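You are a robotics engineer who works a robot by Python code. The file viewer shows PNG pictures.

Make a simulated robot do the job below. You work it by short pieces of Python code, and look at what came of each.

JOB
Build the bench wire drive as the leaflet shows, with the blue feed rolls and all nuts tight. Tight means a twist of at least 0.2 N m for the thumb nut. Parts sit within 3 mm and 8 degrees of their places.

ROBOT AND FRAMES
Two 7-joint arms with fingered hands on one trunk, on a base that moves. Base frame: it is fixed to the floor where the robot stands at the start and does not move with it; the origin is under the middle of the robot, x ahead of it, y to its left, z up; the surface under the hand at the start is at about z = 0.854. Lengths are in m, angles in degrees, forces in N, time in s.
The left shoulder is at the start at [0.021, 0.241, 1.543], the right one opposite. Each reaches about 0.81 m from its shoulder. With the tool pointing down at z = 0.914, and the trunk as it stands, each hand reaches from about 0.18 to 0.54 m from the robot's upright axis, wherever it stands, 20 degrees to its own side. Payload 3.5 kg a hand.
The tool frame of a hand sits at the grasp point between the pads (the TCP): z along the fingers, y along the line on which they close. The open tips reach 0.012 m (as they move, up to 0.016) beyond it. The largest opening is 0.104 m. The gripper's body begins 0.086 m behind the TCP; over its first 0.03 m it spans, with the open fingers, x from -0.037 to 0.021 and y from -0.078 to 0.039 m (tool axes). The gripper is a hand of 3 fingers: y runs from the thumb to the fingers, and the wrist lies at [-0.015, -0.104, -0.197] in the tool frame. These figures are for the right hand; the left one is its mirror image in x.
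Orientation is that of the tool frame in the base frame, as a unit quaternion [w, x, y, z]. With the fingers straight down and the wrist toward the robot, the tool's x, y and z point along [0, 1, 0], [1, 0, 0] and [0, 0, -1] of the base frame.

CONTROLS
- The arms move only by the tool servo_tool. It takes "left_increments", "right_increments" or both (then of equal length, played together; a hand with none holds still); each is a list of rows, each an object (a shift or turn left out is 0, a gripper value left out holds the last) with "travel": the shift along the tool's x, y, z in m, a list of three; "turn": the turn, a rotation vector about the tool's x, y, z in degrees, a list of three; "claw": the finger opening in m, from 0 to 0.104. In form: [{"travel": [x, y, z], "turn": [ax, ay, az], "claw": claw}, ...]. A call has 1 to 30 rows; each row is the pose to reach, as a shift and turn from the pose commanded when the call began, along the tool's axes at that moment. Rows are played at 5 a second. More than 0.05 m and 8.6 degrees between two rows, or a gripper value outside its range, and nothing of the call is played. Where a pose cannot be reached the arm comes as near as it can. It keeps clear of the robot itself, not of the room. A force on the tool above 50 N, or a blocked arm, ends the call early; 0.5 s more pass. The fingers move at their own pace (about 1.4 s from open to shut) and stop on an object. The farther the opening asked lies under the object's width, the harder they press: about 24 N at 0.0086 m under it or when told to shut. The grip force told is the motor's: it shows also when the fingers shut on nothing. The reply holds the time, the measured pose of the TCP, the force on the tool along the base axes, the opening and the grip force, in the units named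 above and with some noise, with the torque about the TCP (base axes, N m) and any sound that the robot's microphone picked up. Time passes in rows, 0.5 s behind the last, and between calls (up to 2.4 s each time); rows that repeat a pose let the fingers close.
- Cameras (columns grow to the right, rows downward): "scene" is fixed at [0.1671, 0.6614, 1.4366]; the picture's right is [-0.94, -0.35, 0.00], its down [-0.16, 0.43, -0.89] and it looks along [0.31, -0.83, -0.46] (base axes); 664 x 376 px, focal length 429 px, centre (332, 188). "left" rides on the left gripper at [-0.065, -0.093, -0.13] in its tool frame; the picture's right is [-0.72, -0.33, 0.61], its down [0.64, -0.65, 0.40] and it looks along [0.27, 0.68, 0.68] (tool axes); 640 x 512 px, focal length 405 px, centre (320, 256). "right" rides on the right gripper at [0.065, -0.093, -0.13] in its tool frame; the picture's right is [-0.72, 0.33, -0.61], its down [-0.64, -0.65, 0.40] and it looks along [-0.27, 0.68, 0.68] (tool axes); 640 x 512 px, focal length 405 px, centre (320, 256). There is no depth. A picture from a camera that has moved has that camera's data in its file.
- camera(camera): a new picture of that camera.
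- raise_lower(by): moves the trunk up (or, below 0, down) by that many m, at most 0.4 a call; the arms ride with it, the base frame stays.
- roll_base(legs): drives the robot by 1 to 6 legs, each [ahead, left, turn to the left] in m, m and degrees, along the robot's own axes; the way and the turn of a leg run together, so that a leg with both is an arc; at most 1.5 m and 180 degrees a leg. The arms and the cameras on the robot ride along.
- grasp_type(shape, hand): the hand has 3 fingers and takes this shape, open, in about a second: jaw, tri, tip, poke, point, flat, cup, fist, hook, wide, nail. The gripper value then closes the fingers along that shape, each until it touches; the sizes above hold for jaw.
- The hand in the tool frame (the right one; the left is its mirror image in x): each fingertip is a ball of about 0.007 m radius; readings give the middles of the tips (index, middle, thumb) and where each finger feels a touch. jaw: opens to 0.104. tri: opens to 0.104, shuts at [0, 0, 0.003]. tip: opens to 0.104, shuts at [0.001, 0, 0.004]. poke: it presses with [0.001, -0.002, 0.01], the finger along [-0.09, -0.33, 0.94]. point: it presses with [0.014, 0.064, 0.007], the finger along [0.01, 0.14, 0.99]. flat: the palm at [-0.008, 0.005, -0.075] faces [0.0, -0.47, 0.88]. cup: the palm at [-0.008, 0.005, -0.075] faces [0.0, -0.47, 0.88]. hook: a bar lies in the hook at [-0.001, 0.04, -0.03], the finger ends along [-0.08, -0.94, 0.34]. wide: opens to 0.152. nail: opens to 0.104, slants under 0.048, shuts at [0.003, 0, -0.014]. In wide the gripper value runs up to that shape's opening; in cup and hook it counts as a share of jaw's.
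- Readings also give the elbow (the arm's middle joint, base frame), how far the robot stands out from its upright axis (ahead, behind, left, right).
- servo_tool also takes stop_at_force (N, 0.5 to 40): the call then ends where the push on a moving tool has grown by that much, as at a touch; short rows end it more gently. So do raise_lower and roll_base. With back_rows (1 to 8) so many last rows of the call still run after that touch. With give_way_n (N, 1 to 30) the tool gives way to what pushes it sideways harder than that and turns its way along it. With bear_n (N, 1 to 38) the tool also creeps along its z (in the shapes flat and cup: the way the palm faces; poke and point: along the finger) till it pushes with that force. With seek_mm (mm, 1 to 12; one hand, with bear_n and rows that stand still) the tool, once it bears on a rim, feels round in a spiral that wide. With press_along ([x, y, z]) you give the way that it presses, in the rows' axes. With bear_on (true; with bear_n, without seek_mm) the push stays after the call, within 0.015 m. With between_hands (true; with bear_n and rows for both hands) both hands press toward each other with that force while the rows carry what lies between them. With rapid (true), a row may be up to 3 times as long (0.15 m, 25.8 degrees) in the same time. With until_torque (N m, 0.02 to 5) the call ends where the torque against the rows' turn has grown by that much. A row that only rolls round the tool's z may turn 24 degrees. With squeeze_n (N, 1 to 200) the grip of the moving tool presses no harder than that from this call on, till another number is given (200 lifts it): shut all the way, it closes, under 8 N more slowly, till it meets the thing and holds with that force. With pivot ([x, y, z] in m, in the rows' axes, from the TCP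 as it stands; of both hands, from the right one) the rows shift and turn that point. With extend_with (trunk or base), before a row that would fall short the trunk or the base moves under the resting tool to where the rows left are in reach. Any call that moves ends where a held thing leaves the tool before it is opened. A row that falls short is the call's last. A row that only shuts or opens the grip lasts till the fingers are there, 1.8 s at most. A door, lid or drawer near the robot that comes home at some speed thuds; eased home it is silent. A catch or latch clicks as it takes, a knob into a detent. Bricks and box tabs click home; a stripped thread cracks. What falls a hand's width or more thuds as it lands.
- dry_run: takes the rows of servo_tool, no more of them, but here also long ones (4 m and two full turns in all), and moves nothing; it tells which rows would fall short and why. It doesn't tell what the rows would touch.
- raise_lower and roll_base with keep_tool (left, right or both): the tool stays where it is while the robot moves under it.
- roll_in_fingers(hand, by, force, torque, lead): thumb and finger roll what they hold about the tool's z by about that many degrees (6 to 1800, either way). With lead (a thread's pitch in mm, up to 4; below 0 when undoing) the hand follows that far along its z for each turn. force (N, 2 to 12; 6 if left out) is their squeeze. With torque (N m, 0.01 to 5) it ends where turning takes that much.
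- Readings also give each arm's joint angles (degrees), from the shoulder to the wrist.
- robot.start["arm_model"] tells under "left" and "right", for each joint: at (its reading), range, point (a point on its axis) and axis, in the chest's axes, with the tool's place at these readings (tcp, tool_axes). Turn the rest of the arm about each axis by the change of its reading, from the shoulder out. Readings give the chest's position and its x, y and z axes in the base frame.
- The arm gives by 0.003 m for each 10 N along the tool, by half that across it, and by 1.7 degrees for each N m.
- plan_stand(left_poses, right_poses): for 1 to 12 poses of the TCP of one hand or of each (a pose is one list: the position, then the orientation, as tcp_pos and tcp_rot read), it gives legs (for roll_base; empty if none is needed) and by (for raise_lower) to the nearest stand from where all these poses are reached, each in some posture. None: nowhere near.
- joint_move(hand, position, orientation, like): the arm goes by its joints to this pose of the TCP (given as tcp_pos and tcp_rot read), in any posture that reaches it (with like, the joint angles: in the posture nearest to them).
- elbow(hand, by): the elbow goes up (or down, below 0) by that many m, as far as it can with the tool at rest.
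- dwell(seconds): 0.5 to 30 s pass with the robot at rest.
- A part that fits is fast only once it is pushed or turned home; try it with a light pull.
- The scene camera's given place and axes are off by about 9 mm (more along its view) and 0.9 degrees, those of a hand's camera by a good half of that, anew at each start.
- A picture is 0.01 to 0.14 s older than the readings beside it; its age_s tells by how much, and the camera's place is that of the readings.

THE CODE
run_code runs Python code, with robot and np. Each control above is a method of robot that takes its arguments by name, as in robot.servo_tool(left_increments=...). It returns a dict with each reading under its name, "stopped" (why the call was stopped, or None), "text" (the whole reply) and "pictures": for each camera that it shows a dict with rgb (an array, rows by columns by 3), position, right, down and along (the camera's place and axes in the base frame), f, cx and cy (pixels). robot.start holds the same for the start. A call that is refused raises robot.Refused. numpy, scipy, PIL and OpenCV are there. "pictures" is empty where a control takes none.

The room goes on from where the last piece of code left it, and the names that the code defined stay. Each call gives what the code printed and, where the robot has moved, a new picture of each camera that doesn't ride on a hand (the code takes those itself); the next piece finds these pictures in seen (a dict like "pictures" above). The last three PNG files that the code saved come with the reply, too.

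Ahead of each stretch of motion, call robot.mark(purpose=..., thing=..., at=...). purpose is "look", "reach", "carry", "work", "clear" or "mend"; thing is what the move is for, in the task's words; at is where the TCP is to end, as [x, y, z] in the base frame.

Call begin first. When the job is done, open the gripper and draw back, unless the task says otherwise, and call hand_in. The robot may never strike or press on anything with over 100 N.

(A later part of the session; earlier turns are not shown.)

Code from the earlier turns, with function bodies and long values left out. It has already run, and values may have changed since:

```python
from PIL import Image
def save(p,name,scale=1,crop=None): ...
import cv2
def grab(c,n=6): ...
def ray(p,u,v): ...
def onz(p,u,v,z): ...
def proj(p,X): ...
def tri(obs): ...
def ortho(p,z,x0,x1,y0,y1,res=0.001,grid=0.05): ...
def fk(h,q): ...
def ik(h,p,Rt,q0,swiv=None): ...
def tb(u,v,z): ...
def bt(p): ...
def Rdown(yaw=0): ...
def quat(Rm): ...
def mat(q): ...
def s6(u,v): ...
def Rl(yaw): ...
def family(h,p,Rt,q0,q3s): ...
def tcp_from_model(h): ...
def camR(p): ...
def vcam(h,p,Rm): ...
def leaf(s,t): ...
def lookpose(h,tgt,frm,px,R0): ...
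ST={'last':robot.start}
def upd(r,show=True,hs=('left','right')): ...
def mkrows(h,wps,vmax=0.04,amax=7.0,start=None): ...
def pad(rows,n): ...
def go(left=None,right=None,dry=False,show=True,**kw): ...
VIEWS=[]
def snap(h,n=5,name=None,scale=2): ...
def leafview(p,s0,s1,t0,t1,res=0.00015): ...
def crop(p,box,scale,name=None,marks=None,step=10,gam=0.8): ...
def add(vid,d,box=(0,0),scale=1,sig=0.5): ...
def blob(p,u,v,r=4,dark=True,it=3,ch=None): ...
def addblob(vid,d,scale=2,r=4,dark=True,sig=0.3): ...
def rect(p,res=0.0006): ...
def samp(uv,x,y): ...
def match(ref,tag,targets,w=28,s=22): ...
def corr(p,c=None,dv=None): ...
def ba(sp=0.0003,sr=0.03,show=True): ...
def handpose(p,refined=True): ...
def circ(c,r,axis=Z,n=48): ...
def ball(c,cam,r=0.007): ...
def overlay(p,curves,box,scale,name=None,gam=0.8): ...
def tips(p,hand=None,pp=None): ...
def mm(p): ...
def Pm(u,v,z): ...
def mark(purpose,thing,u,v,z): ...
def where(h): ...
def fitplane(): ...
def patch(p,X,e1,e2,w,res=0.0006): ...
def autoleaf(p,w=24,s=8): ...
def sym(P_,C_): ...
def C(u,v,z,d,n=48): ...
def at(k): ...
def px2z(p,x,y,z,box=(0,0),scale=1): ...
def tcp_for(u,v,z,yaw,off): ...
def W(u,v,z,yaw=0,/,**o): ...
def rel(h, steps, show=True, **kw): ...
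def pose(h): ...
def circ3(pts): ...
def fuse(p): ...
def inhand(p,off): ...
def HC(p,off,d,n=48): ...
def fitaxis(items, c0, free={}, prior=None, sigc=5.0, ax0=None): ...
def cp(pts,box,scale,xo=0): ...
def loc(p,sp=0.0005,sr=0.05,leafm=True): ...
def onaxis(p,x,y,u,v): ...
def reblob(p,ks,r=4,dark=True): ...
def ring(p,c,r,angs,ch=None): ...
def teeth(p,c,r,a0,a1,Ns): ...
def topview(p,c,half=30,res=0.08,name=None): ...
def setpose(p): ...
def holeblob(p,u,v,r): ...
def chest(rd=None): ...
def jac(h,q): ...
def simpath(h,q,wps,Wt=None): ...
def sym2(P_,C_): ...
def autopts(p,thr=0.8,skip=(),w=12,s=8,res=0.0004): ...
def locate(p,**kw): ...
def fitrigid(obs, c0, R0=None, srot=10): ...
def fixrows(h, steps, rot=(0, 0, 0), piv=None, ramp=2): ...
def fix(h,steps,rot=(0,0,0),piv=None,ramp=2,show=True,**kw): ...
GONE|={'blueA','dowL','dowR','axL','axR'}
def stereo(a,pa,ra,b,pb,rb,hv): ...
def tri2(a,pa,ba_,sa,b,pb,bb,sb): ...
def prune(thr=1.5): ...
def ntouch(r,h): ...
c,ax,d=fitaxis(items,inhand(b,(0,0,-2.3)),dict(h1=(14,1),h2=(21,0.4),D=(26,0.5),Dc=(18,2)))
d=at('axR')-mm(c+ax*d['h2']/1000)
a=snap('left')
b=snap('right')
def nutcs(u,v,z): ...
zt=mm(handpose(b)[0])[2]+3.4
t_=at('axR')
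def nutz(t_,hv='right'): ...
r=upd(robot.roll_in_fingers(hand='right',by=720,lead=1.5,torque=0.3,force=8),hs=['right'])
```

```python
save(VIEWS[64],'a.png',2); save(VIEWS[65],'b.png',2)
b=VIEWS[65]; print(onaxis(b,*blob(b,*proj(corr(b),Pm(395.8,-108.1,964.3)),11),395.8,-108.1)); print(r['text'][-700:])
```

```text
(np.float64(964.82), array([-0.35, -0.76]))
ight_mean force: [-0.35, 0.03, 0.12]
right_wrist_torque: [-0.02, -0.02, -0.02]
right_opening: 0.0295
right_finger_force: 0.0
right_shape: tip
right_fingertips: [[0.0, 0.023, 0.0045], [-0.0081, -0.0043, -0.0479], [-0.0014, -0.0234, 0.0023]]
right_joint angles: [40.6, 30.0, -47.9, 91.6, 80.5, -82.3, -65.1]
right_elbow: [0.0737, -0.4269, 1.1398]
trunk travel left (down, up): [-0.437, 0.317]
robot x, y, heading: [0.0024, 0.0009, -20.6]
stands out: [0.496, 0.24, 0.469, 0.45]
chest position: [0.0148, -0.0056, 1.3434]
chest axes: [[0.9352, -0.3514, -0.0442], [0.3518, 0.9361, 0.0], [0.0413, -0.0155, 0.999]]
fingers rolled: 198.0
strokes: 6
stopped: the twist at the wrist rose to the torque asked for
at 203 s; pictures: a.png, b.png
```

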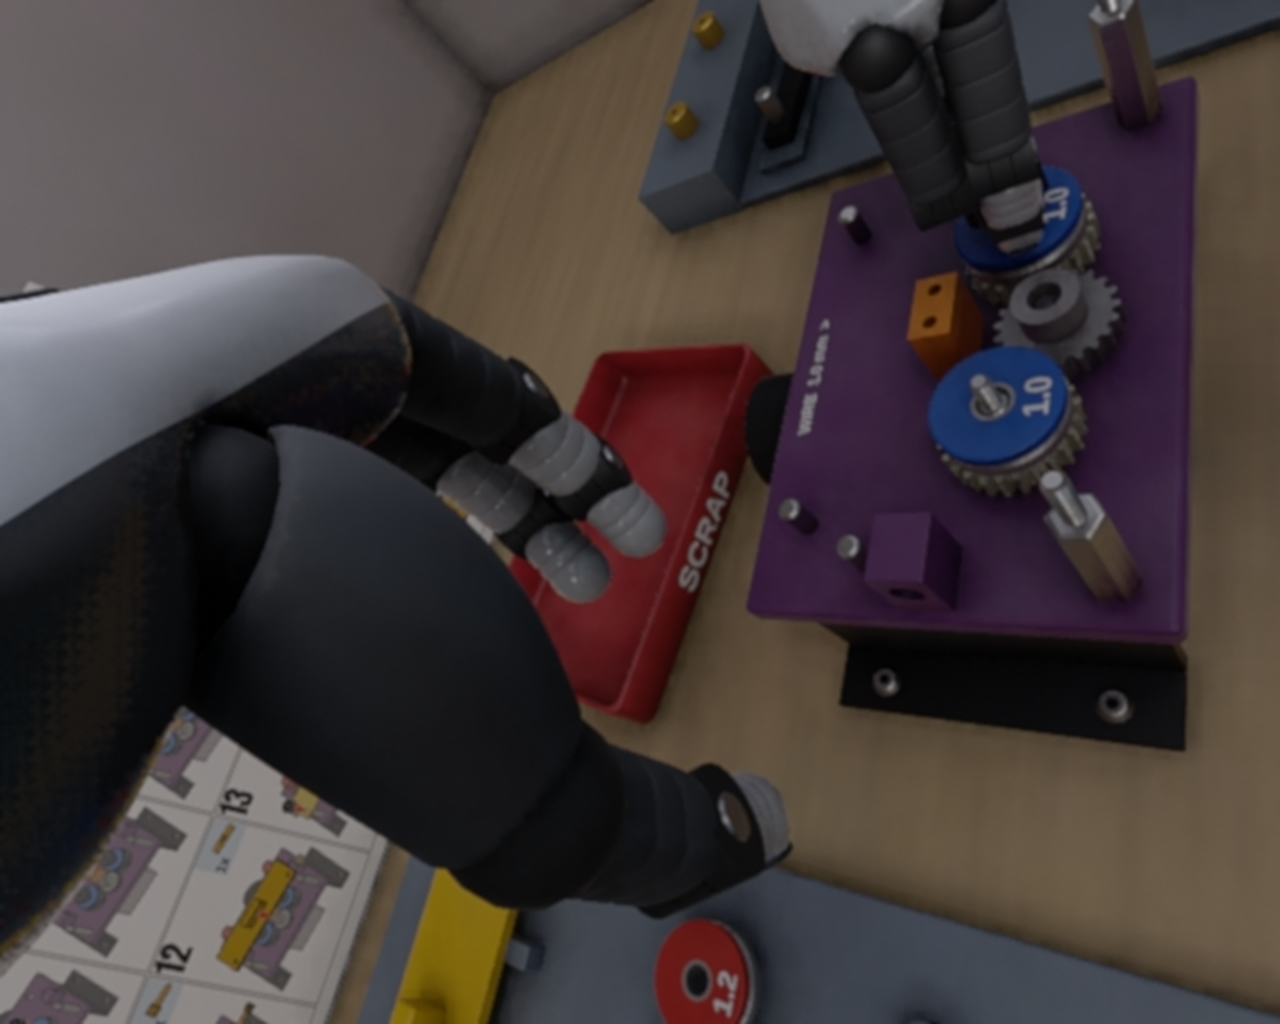

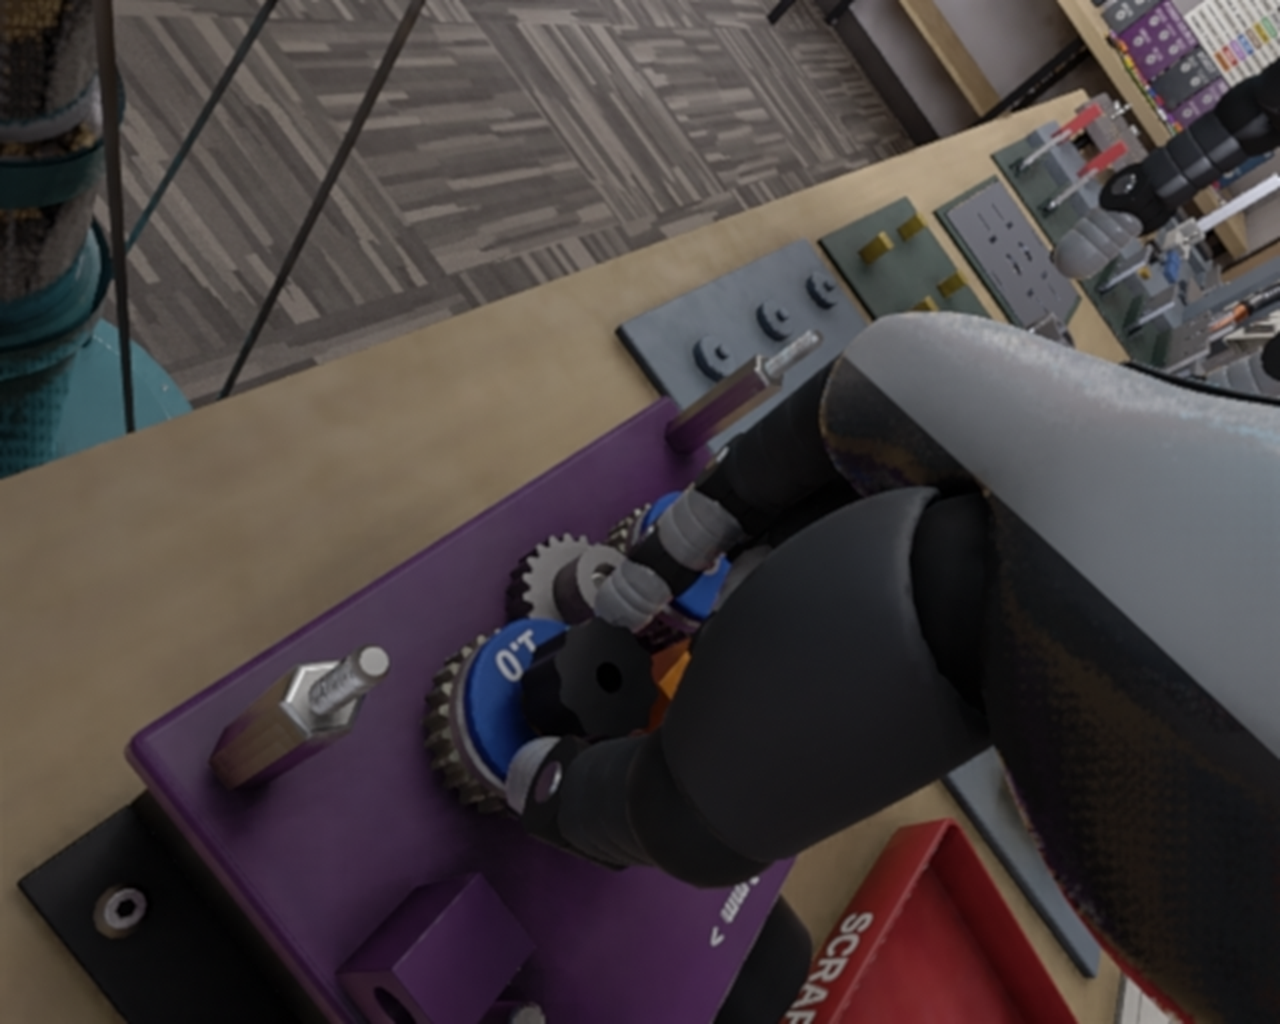

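```python
def twist(h,deg=24,step=2.0,tq=0.3,sq=30):
    rows=[{'claw':0.0},{'claw':0.0}]+[{'turn':[0,0,float(a)]} for a in np.arange(step,deg+0.1,step)]
    r=upd(robot.servo_tool(**{h+'_increments':rows[:30]},until_torque=tq,squeeze_n=sq),hs=[h]); return r
r=twist('right'); where('right')
```

```text
t 206.8 stopped: None
  right [ 0.3934 -0.1074  0.9614] yaw 82.8 z [-0.01   0.001 -1.   ] F [-2.9  1.1 -0.1] M [0.01, 0.02, 0.2] open 0.0189 grip 24.1 q [32.9, 34.2, -44.3, 103.0, 69.0, -71.9, -39.9] elb [ 0.187 -0.393  1.128]
  extra {'right_touch': [[0.0017, 0.0117, 0.0038], None, [-0.0024, -0.0123, 0.002]], "right joints allow a turn about the tool's z of": [130.0, -160.0]}
right at [ 393.8 -107.2  961.6] yaw 82.84 z [-0.0102  0.0012 -0.9999] tips [[1.1, 16.2, 4.7], [-8.2, -3.3, -58.2], [-4.1, -16.7, 1.9]]
at 207 s; pictures: scene
```

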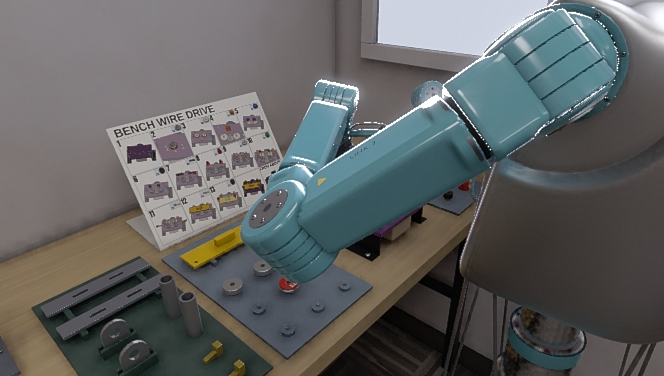

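```python
b2=snap('right'); fuse(b2); a2=snap('left')
A=topview(VIEWS[65],(395.8,-108.1,964.6),half=22,res=0.06); B=topview(b2,(395.8,-108.1,964.6),half=22,res=0.06)
Image.fromarray((255*(np.hstack([A,B])/255.)**0.7).astype(np.uint8)).save('a.png'); save(b2,'b.png',2)
```

```text
view 66 right
view 67 left
at 207 s; pictures: a.png, b.png
```

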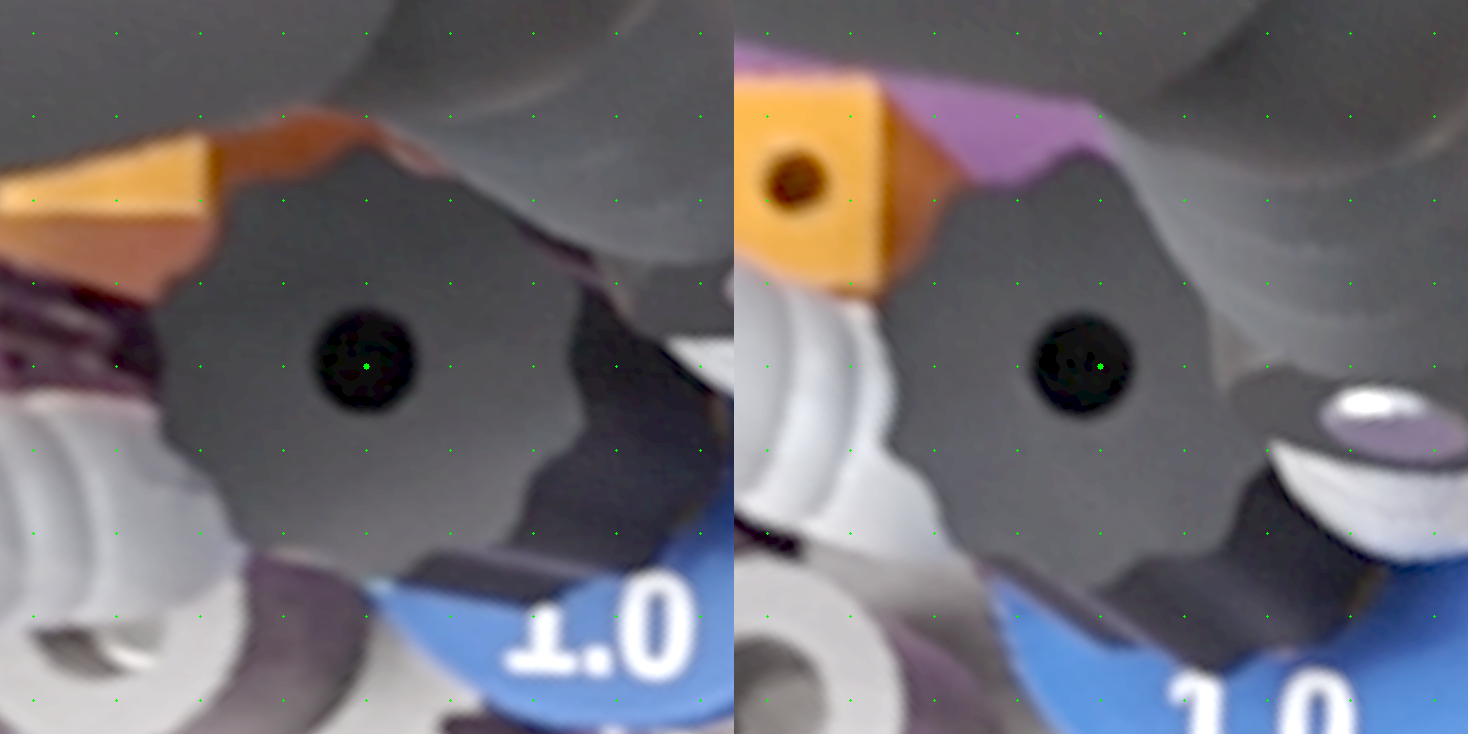

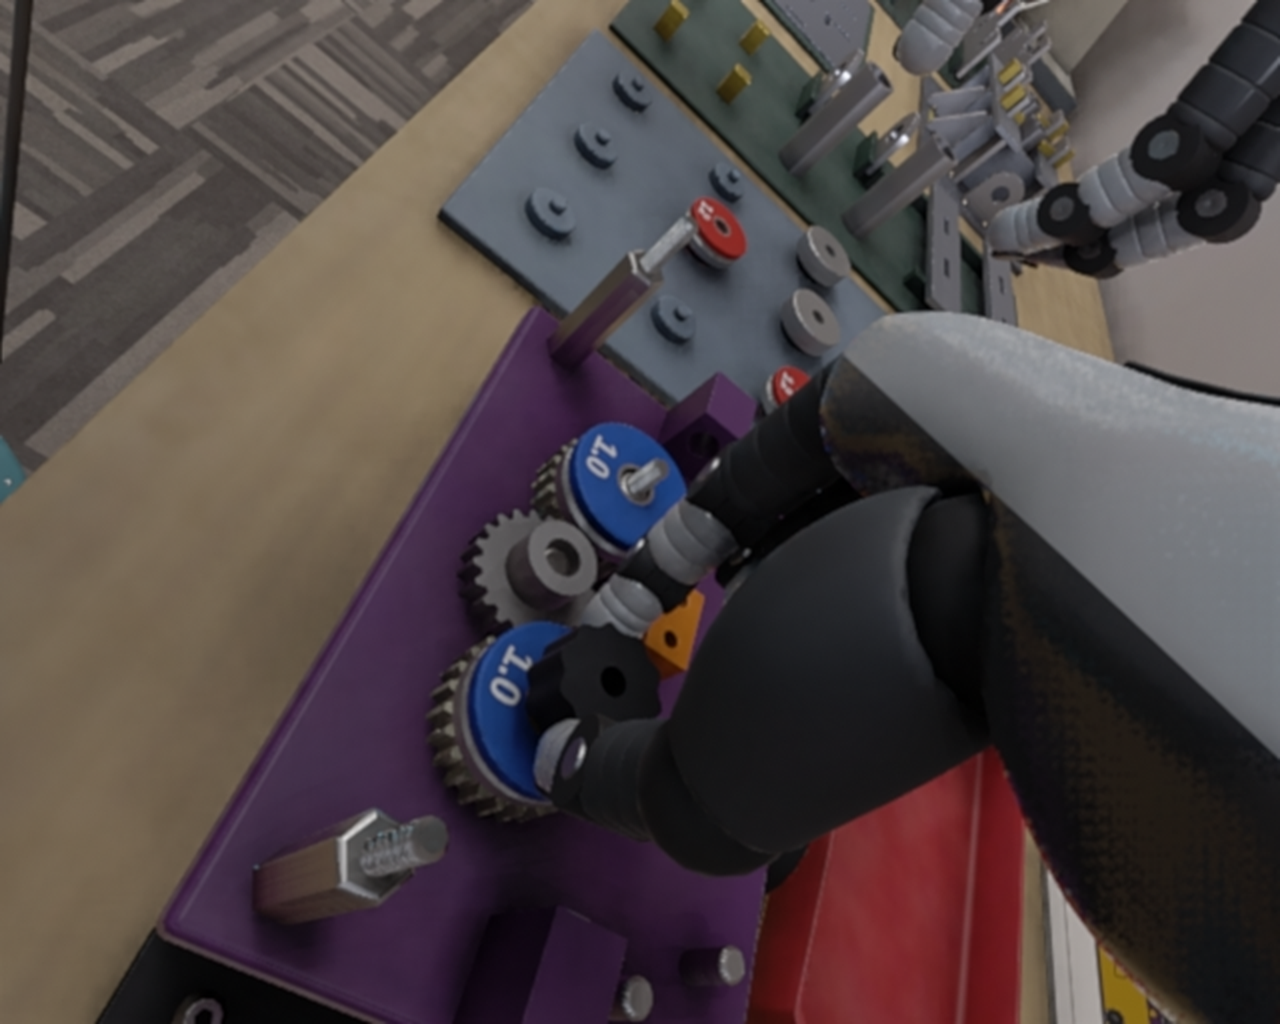

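```python
r=upd(robot.dwell(seconds=0.5),hs=['right']); where('right'); print(r['text'][-900:])
```

```text
t 207.3 stopped: None
  right [ 0.394  -0.1075  0.9612] yaw 82.8 z [-0.01   0.001 -1.   ] F [-2.   1.7 -0.2] M [0.06, 0.02, 0.24] open 0.0189 grip 24.2 q [33.0, 34.1, -44.3, 102.7, 69.1, -71.8, -40.1] elb [ 0.184 -0.396  1.13 ]
  extra {'left_mean force': [0.04, 0.04, 0.03], 'right_mean force': [-1.22, 2.28, 0.0], 'right_touch': [[0.0011, 0.012, 0.0035], None, [-0.0035, -0.0122, 0.0019]]}
right at [ 394.4 -107.3  961.4] yaw 82.85 z [-0.0099  0.0016 -0.9999] tips [[1.1, 16.2, 4.7], [-8.2, -3.3, -58.2], [-3.4, -16.4, 2.6]]
eft_joint angles: [45.8, 35.4, -55.1, 117.2, 47.4, -72.6, 16.8]
left_elbow: [0.3509, 0.2901, 1.1631]
right_tcp_pos: [0.3314, -0.2387, 0.9612]
right_tcp_rot: [-0.005, 0.239, 0.971, 0.001]
right_force: [-1.3, 2.3, -0.2]
right_mean force: [-1.22, 2.28, 0.0]
right_wrist_torque: [0.06, 0.02, 0.24]
right_opening: 0.0189
right_finger_force: 24.2
right_shape: tip
right_fingertips: [[0.0011, 0.0162, 0.0047], [-0.0082, -0.0033, -0.0582], [-0.0034, -0.0164, 0.0026]]
right_touch: [[0.0011, 0.012, 0.0035], -, [-0.0035, -0.0122, 0.0019]]
right_joint angles: [33.0, 34.1, -44.3, 102.7, 69.1, -71.8, -40.1]
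right_elbow: [0.034, -0.4351, 1.1299]
trunk travel left (down, up): [-0.437, 0.317]
robot x, y, heading: [0.0024, 0.0009, -20.6]
stands out: [0.481, 0.24, 0.469, 0.469]
chest position: [0.0146, -0.0055, 1.3434]
chest axes: [[0.9352, -0.3514, -0.044], [0.3518, 0.9361, -0.0001], [0.0412, -0.0154, 0.999]]
at 207 s; pictures: scene
```

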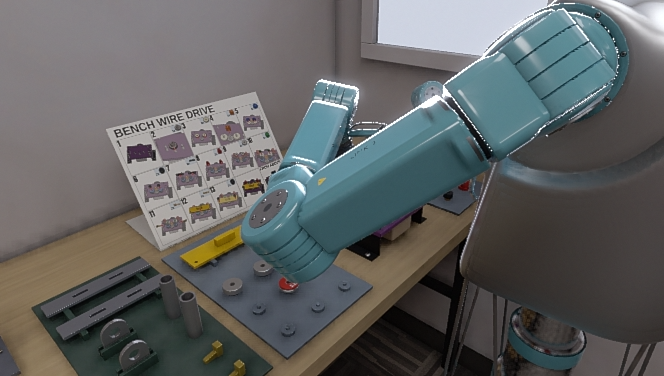

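```python
r=upd(robot.servo_tool(right_increments=[{'turn':[0,0,float(x)]} for x in np.arange(2,17,2)]+[{'turn':[0,0,16.]}]*2,until_torque=0.1),hs=['right']); where('right')
b2=snap('right'); fuse(b2); B=topview(b2,(395.8,-108.1,964.6),half=22,res=0.06); Image.fromarray((255*(B/255.)**0.7).astype(np.uint8)).save('a.png')
```

```text
t 209.6 stopped: stopped in row 6 (right hand): the torque grew by the amount asked; the commanded pose is now the measured one
  right [ 0.3942 -0.108   0.9615] yaw 73.0 z [-0.004  0.004 -1.   ] F [ 1.9  0.5 -0.4] M [0.02, -0.01, 0.31] open 0.0187 grip 24.3 q [29.9, 35.0, -43.0, 107.1, 61.9, -68.9, -28.8] elb [ 0.171 -0.397  1.123]
  extra {'right_touch': [[0.0004, 0.0125, 0.0038], None, [0.0003, -0.0116, 0.0023]], "right joints allow a turn about the tool's z of": [120.0, -170.0], 'stopped in row 6 (right hand)': 'the torque grew by the amount asked; the commanded pose is now the measured one'}
right at [ 394.5 -108.1  962. ] yaw 73.11 z [-0.0042  0.0043 -1.    ] tips [[0.1, 16.2, 4.0], [-8.2, -3.3, -58.2], [-1.0, -17.4, 1.6]]
view 68 right
at 210 s; pictures: scene, a.png
```

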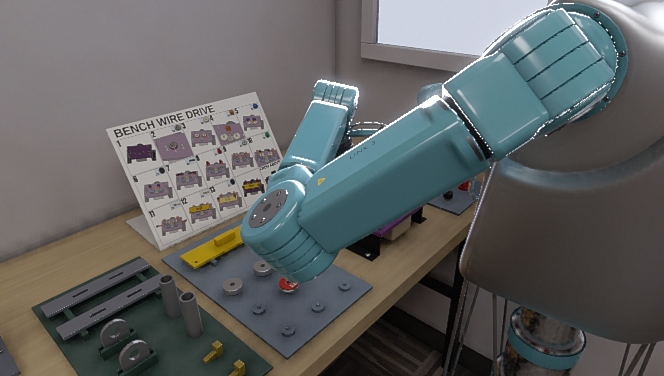

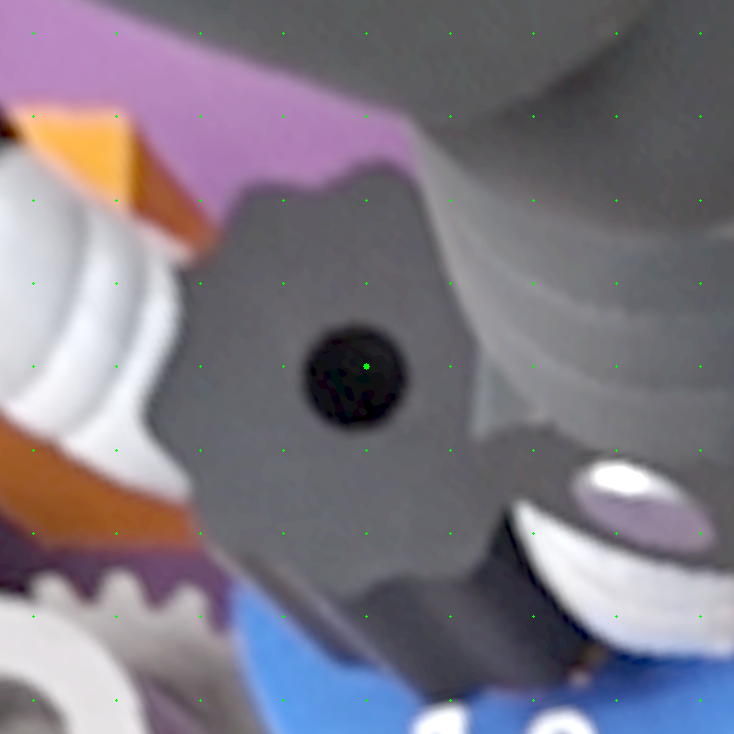

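```python
mark('clear','thumb nut',396,-108,1010)
r=rel('right',[(0,0,0,0.036),(0,0,4),(0,0,18),(0,0,42)],show=False)
u,v,z=at('nut1'); yn=0
mark('reach','second thumb nut',u,v,879)
wp=[W(425,-150,1015,50,claw=0.044),W(465,-270,985,12),W(u,v,925,yn,v=0.03),W(u,v,905,yn,v=0.008)]
print(simpath('right',ST['last']['right_joint angles'],wp))
r=go(right=wp); where('right'); print(r['stands out'])
a=snap('left',name='a.png'); b=snap('right'); locate(b)
overlay(b,nutcs(u,v,z)+[(ball(x,corr(b)),1) for x in tips(b)],(170,230,400,460),4,'b.png',gam=0.6);
```

```text
[(array([ 29.7,  39. , -35.6, 115.5,  52.5, -72.9,  -3.8]), array([ 167.6, -417.7, 1135.3])), (array([ 18.9,  43.2, -24.1, 111.8,  34.2, -69.9,  21.8]), array([ 124.5, -438.7, 1131.3])), (array([ 14.2,  40.2, -22.3, 101.8,  25.3, -62.4,  27.8]), array([ 109.3, -426.9, 1115.3])), (array([ 13.6,  38.9, -23.1,  98.6,  24. , -59.2,  27.3]), array([ 107.4, -421.4, 1110.3]))]
t 215.1 stopped: None
  right [ 0.476  -0.3128  0.9039] yaw 0.2 z [-0.003  0.002 -1.   ] F [ 0.9 -0.1  0.4] M [0.0, 0.0, 0.01] open 0.0442 grip 0.1 q [13.8, 39.3, -23.4, 98.3, 24.7, -58.8, 27.2] elb [ 0.109 -0.425  1.11 ]
  extra {"right joints allow a turn about the tool's z of": [150.0, -120.0]}
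right at [ 475.7 -313.1  905. ] yaw 0.22 z [-0.0023  0.0028 -1.    ] tips [[0.8, 28.9, 3.4], [-9.3, -3.7, -46.6], [-0.1, -29.4, 2.7]]
[0.528, 0.24, 0.469, 0.498]
view 69 left
view 70 right
leaf matches 70 0
loc 70 4 [-0.22  0.91  0.6 ] [-0.025 -0.031 -0.027] rms 0.20 [('armApin', [0.2, 0.2]), ('nut1', [0.1, -0.1]), ('tubeA', [-0.2, 0.0]), ('blk2', [-0.4, -0.0])]
at 215 s; pictures: scene, a.png, b.png
```

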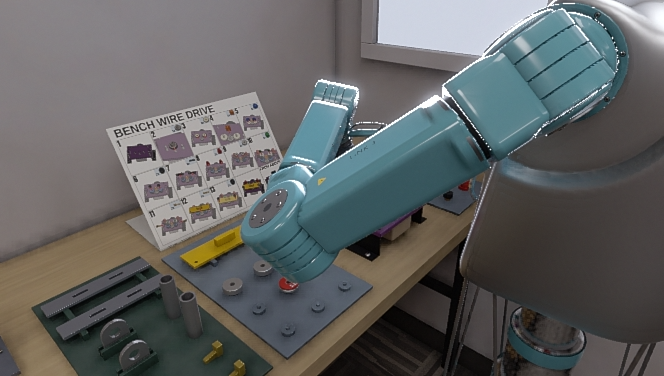

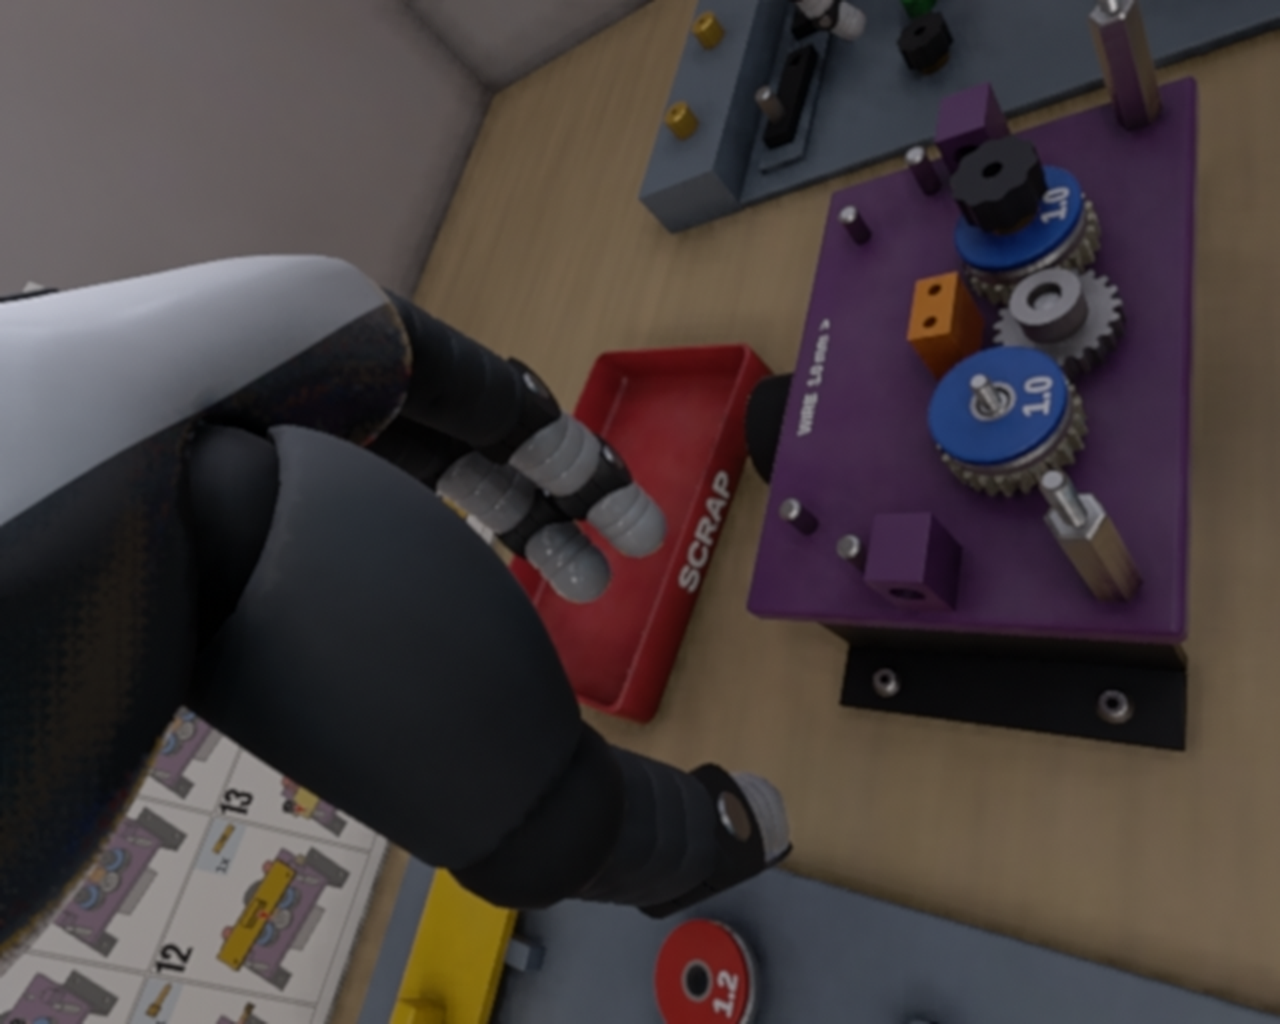

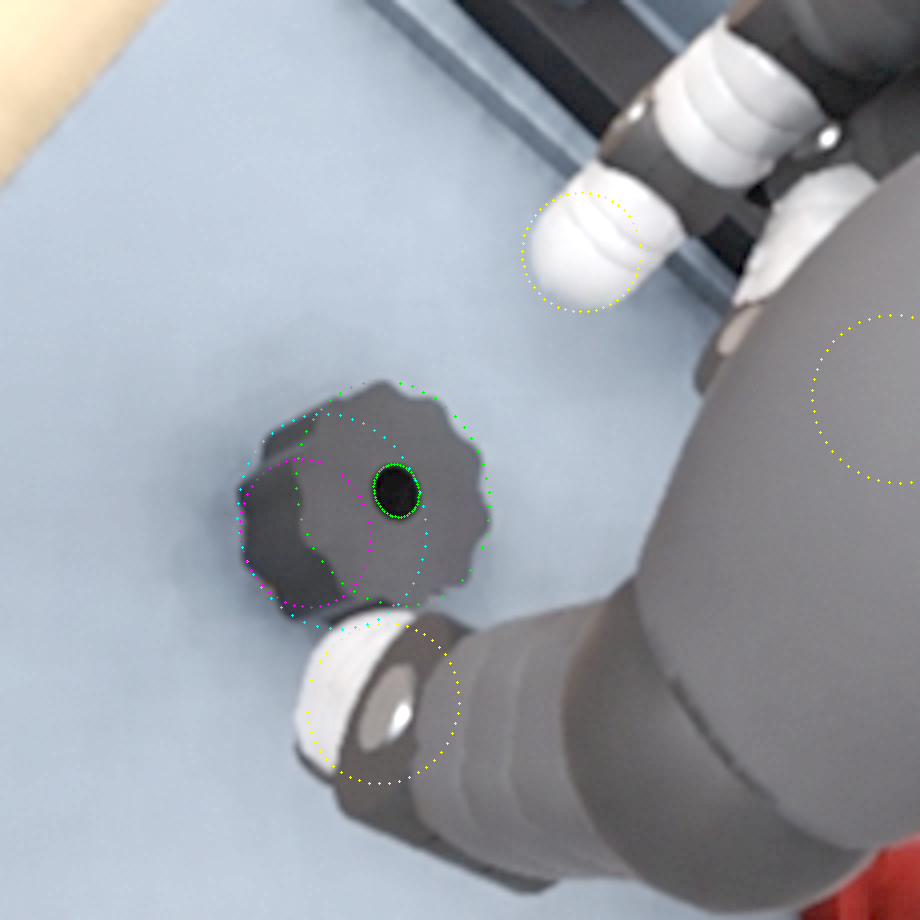

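```python
setpose(b); g=tcp_for(u,v,z-3.0,yn,(0,0,0))
r=go(right=[W(g[0],g[1],892,yn,v=0.008),W(*g,yn,v=0.006),W(*g,yn,n=1),W(*g,yn,claw=0.0,n=3)],squeeze_n=8)
where('right'); GONE.add('nut1')
assert ntouch(r,'right')==2 and 0.017<r['right_opening']<0.028
p0=mm(pose('right')[0]); t_=at('axL'); y1=35; g=tcp_for(t_[0],t_[1],980,y1,(0,0,0))
mark('carry','second thumb nut onto the left axle',g[0],g[1],965)
wp=[W(p0[0],p0[1],895,yn,v=0.009),W(470,-290,955,yn+3),W(445,-180,1008,18),W(410,-65,1006,y1),W(g[0],g[1],996,y1,v=0.02),W(*g,y1,v=0.005)]
r=go(right=wp); where('right')
a=snap('left'); b=snap('right'); locate(a); locate(b)
Image.fromarray(np.hstack([crop(a,(420,110,540,230),7,gam=0.55),crop(b,(240,280,360,400),7,gam=0.55)])).save('a.png')
```

```text
t 218.4 stopped: None
  right [ 0.4762 -0.3136  0.8789] yaw -0.1 z [ 0.002 -0.001 -1.   ] F [-0.2  0.2 -0.3] M [0.01, 0.01, -0.01] open 0.0213 grip 7.9 q [13.2, 37.2, -24.3, 94.1, 22.2, -54.9, 26.9] elb [ 0.109 -0.414  1.102]
  extra {'left_mean force': [-0.12, 0.12, 0.01], 'right_mean force': [0.07, 0.04, 0.15], 'right_touch': [[-0.0006, 0.0108, 0.0049], None, [0.0014, -0.0157, 0.0036]], "right joints allow a turn about the tool's z of": [140.0, -110.0]}
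right at [ 476.2 -312.5  878.9] yaw -0.12 z [ 0.0023 -0.0011 -1.    ] tips [[0.7, 16.3, 4.7], [-8.0, -3.3, -53.2], [0.2, -19.6, 3.5]]
t 222.4 stopped: None
  right [ 0.3967 -0.0359  0.979 ] yaw 34.8 z [-0.003 -0.001 -1.   ] F [ 0.3  0.1 -0.4] M [-0.04, 0.01, 0.01] open 0.0194 grip 4.0 q [25.9, 19.9, -47.9, 116.4, 19.5, -80.4, 21.7] elb [ 0.173 -0.324  1.083]
  extra {'right_touch': [[-0.0006, 0.0115, 0.0033], None, [0.0016, -0.0143, 0.003]], "right joints allow a turn about the tool's z of": [70.0, -170.0]}
right at [396.6 -35.7 978.7] yaw 34.81 z [-0.0028 -0.0016 -1.    ] tips [[0.7, 16.3, 4.7], [-9.5, -3.8, -54.6], [0.2, -19.6, 3.5]]
view 71 left
view 72 right
leaf matches 71 6
loc 71 19 [ 0.69  0.07 -0.23] [-0.021  0.019  0.052] rms 0.76 [('bL1', [0.4, -0.0]), ('bL2', [-0.1, -0.4]), ('bL3', [-0.3, 0.1]), ('bL4', [-0.1, -1.4]), ('bR4', [-0.9, 1.2]), ('knobL', [-0.4, 0.5]), ('pivL', [0.2, 0.1]), ('pivR', [0.3, 0.8]), ('redA', [-0.0, 0.1]), ('studL', [1.9, -2.9]), ('scr3', [-0.1, 0.3]), ('scr4', [-0.0, 0.3]), ('blk2', [0.0, -1.9])]
leaf matches 72 21
loc 72 30 [-0.01  0.59 -0.1 ] [0.009 0.003 0.002] rms 0.37 [('bL1', [-0.5, 2.7]), ('bL2', [-0.1, 0.1]), ('bL4', [0.3, 0.3]), ('gholeL', [-0.1, -0.1]), ('gholeR', [0.0, 0.1]), ('grayA', [0.1, -0.0]), ('pivL', [-0.4, -0.3]), ('redA', [-0.1, 0.0]), ('redB', [0.3, -0.2])]
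at 222 s; pictures: scene, a.png
```

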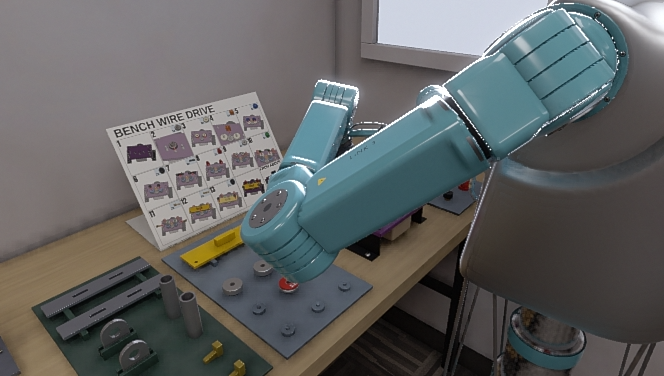

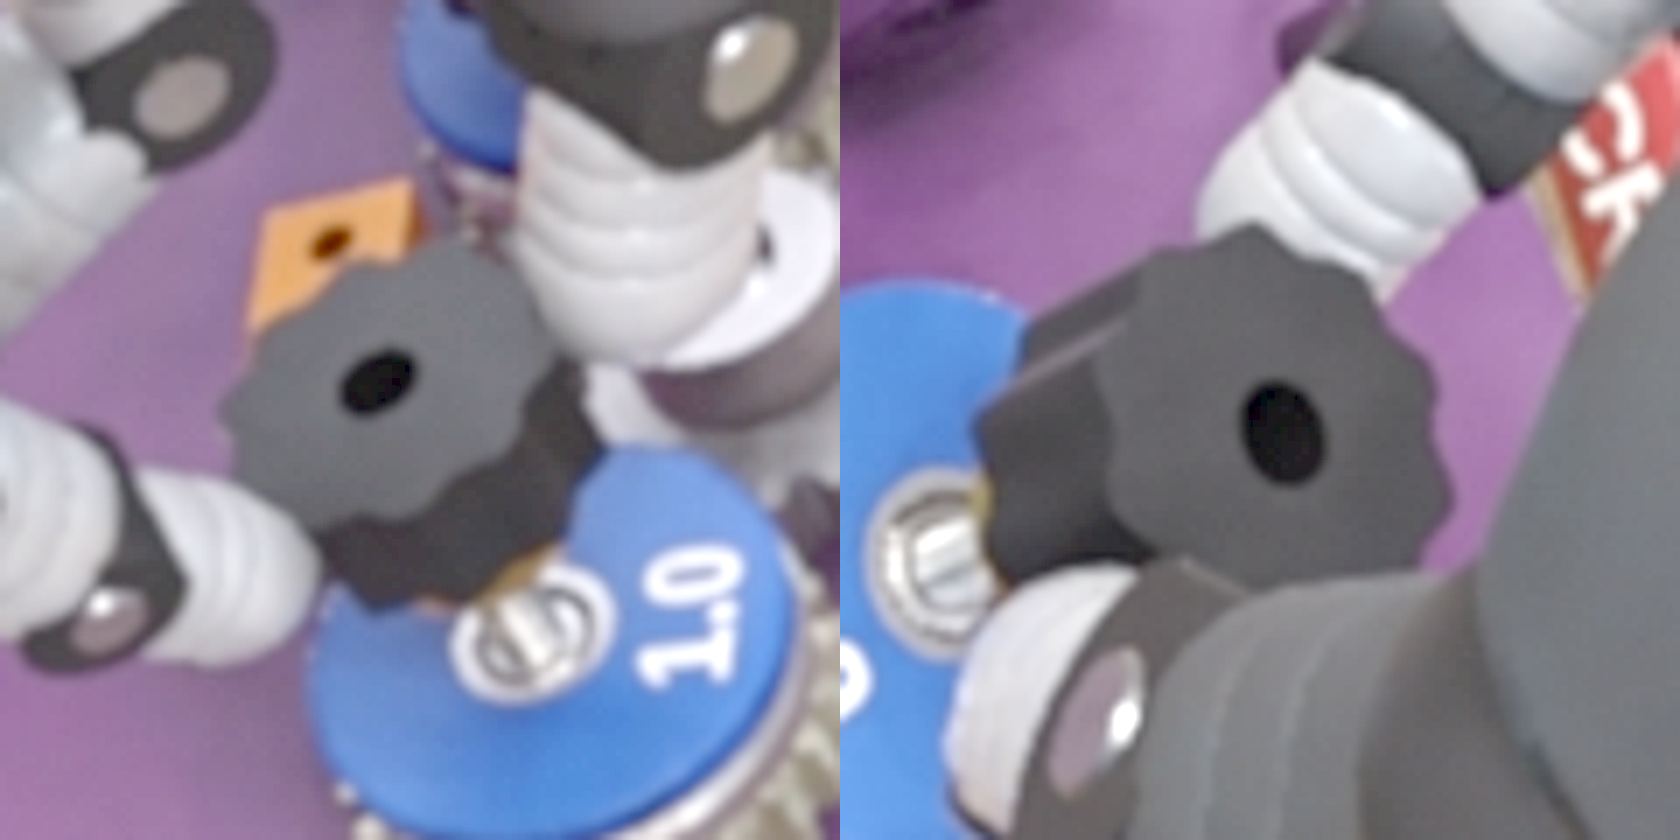

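```python
bl,br=(420,110),(240,280)
items=[(a,cp([(378,382)],bl,7),0,0),(b,cp([(1283,434)],br,7,840),0,0),
(a,cp([(425,610),(490,598),(555,550)],bl,7),'h2','Dc'),(b,cp([(972,497),(995,590)],br,7,840),'h2','Dc'),
(a,cp([(217,408),(460,237),(553,355),(505,455),(410,520),(310,528)],bl,7),0,'D'),(b,cp([(1150,258),(1250,224),(1355,275),(1435,378),(1455,505),(1090,370),(1108,505)],br,7,840),0,'D'),
(a,cp([(375,612),(607,447)],bl,7),'h1','D'),(b,cp([(972,418),(1030,320)],br,7,840),'h1','D')]
c,ax,d=fitaxis(items,inhand(b,(0,0,-2.3)),dict(h1=(14.1,.2),h2=(21,0.2),D=(25.7,0.2),Dc=(18,.2)))
bot=mm(c+ax*0.021); print('bottom',bot,'stud',at('axL'),'hand',mm(handpose(b)[0]))
setpose(b); mark('work','second thumb nut onto the left axle',396.6,-36.3,961)
d=at('axL')-bot; print(d); assert np.hypot(*d[:2])<4 and -ax[2]>0.997
r=rel('right',[(d[0],d[1],-1),(d[0],d[1],-2.5)]+[(d[0],d[1],-x) for x in [4,6,8,10,12,14,16,18]],stop_at_force=3)
where('right'); nutz(t_)
```

```text
c [396.3 -37.3 981.1] axis [ 0.016 -0.039 -0.999] tilt 2.4 {'h1': 14.12, 'h2': 20.91, 'D': 25.98, 'Dc': 17.95} sd [0.15 0.16 0.22] [0.7 0.8] rms 0.85
bottom [396.7 -38.2 960.1] stud [396.5653 -36.2966 954.5793] hand [396.4 -36.2 978.6]
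[-0.1347  1.9034 -5.5207]
t 225.0 stopped: stopped in row 10 (right hand): the force on the tool changed by as much as was asked; the commanded pose now lies on the row's line, as far along as the tool got
  right [ 0.3969 -0.0355  0.9655] yaw 34.8 z [-0.003 -0.001 -1.   ] F [ 1.4 -0.   0.8] M [-0.02, -0.02, 0.02] open 0.0213 grip 5.5 q [24.9, 19.8, -48.5, 114.6, 18.5, -77.9, 21.4] elb [ 0.162 -0.321  1.08 ]
  extra {'right_touch': [[-0.0003, 0.0117, 0.0044], None, [0.0008, -0.0147, 0.0029]], "right joints allow a turn about the tool's z of": [70.0, -160.0], 'stopped in row 10 (right hand)': "the force on the tool changed by as much as was asked; the commanded pose now lies on the row's line, as far along as the tool got"}
right at [396.9 -35.1 965.5] yaw 34.76 z [-0.0023 -0.0022 -1.    ] tips [[0.0, 16.1, 4.5], [-8.4, -2.4, -56.1], [0.2, -19.6, 3.5]]
view 73 left
view 74 right
nut top [396.8 -36.6 967.7] [array([-0., -0.]), array([-0.1, -0. ])]
at 225 s; pictures: scene, a.png
```

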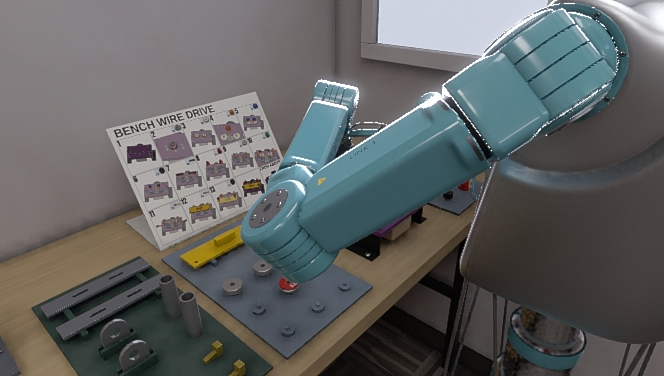

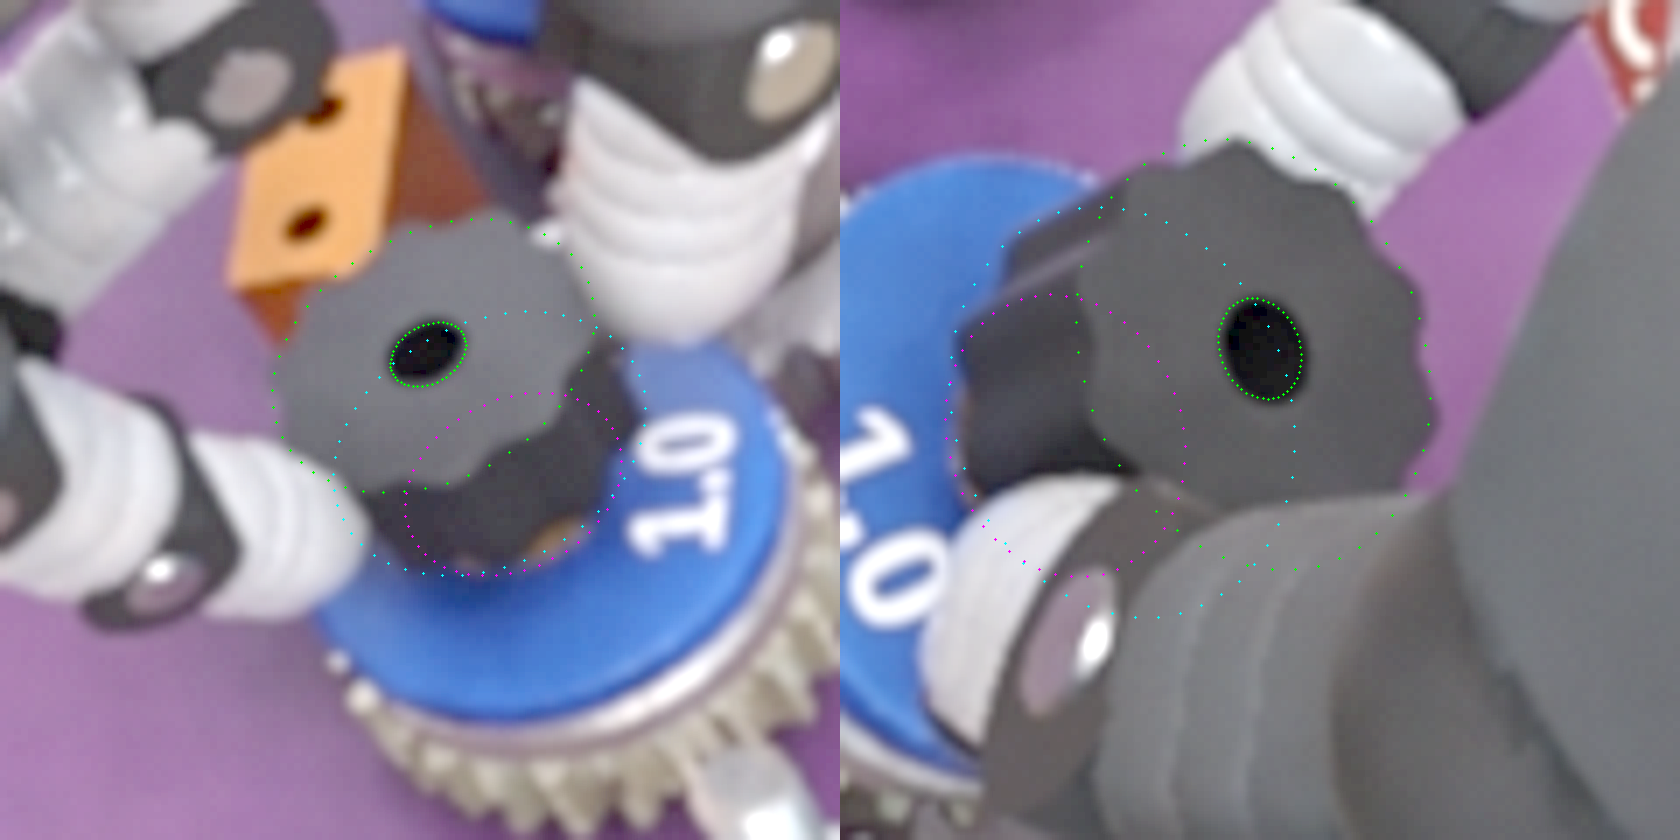

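```python
r=upd(robot.roll_in_fingers(hand='right',by=1080,lead=1.3,torque=0.08,force=8),hs=['right']); where('right'); nutz(t_)
```

```text
t 264.9 stopped: the twist at the wrist rose to the torque asked for
  right [ 0.3958 -0.0349  0.962 ] yaw 34.9 z [-0.003 -0.001 -1.   ] F [-0.1  0.6  0.4] M [-0.01, 0.01, -0.02] open 0.0297 grip 0.0 q [24.6, 19.9, -48.6, 114.2, 18.3, -77.3, 21.3] elb [ 0.163 -0.325  1.081]
  extra {'fingers rolled': 843.0, 'strokes': 20}
right at [395.8 -34.8 962.4] yaw 34.90 z [-0.0015 -0.0018 -1.    ] tips [[0.0, 20.9, 4.2], [-9.3, -2.3, -49.0], [1.5, -24.4, 3.1]]
view 75 left
view 76 right
nut top [396.7 -36.4 964.8] [array([0.1, 0.1]), array([0.2, 0. ])]
at 265 s; pictures: scene, a.png
```

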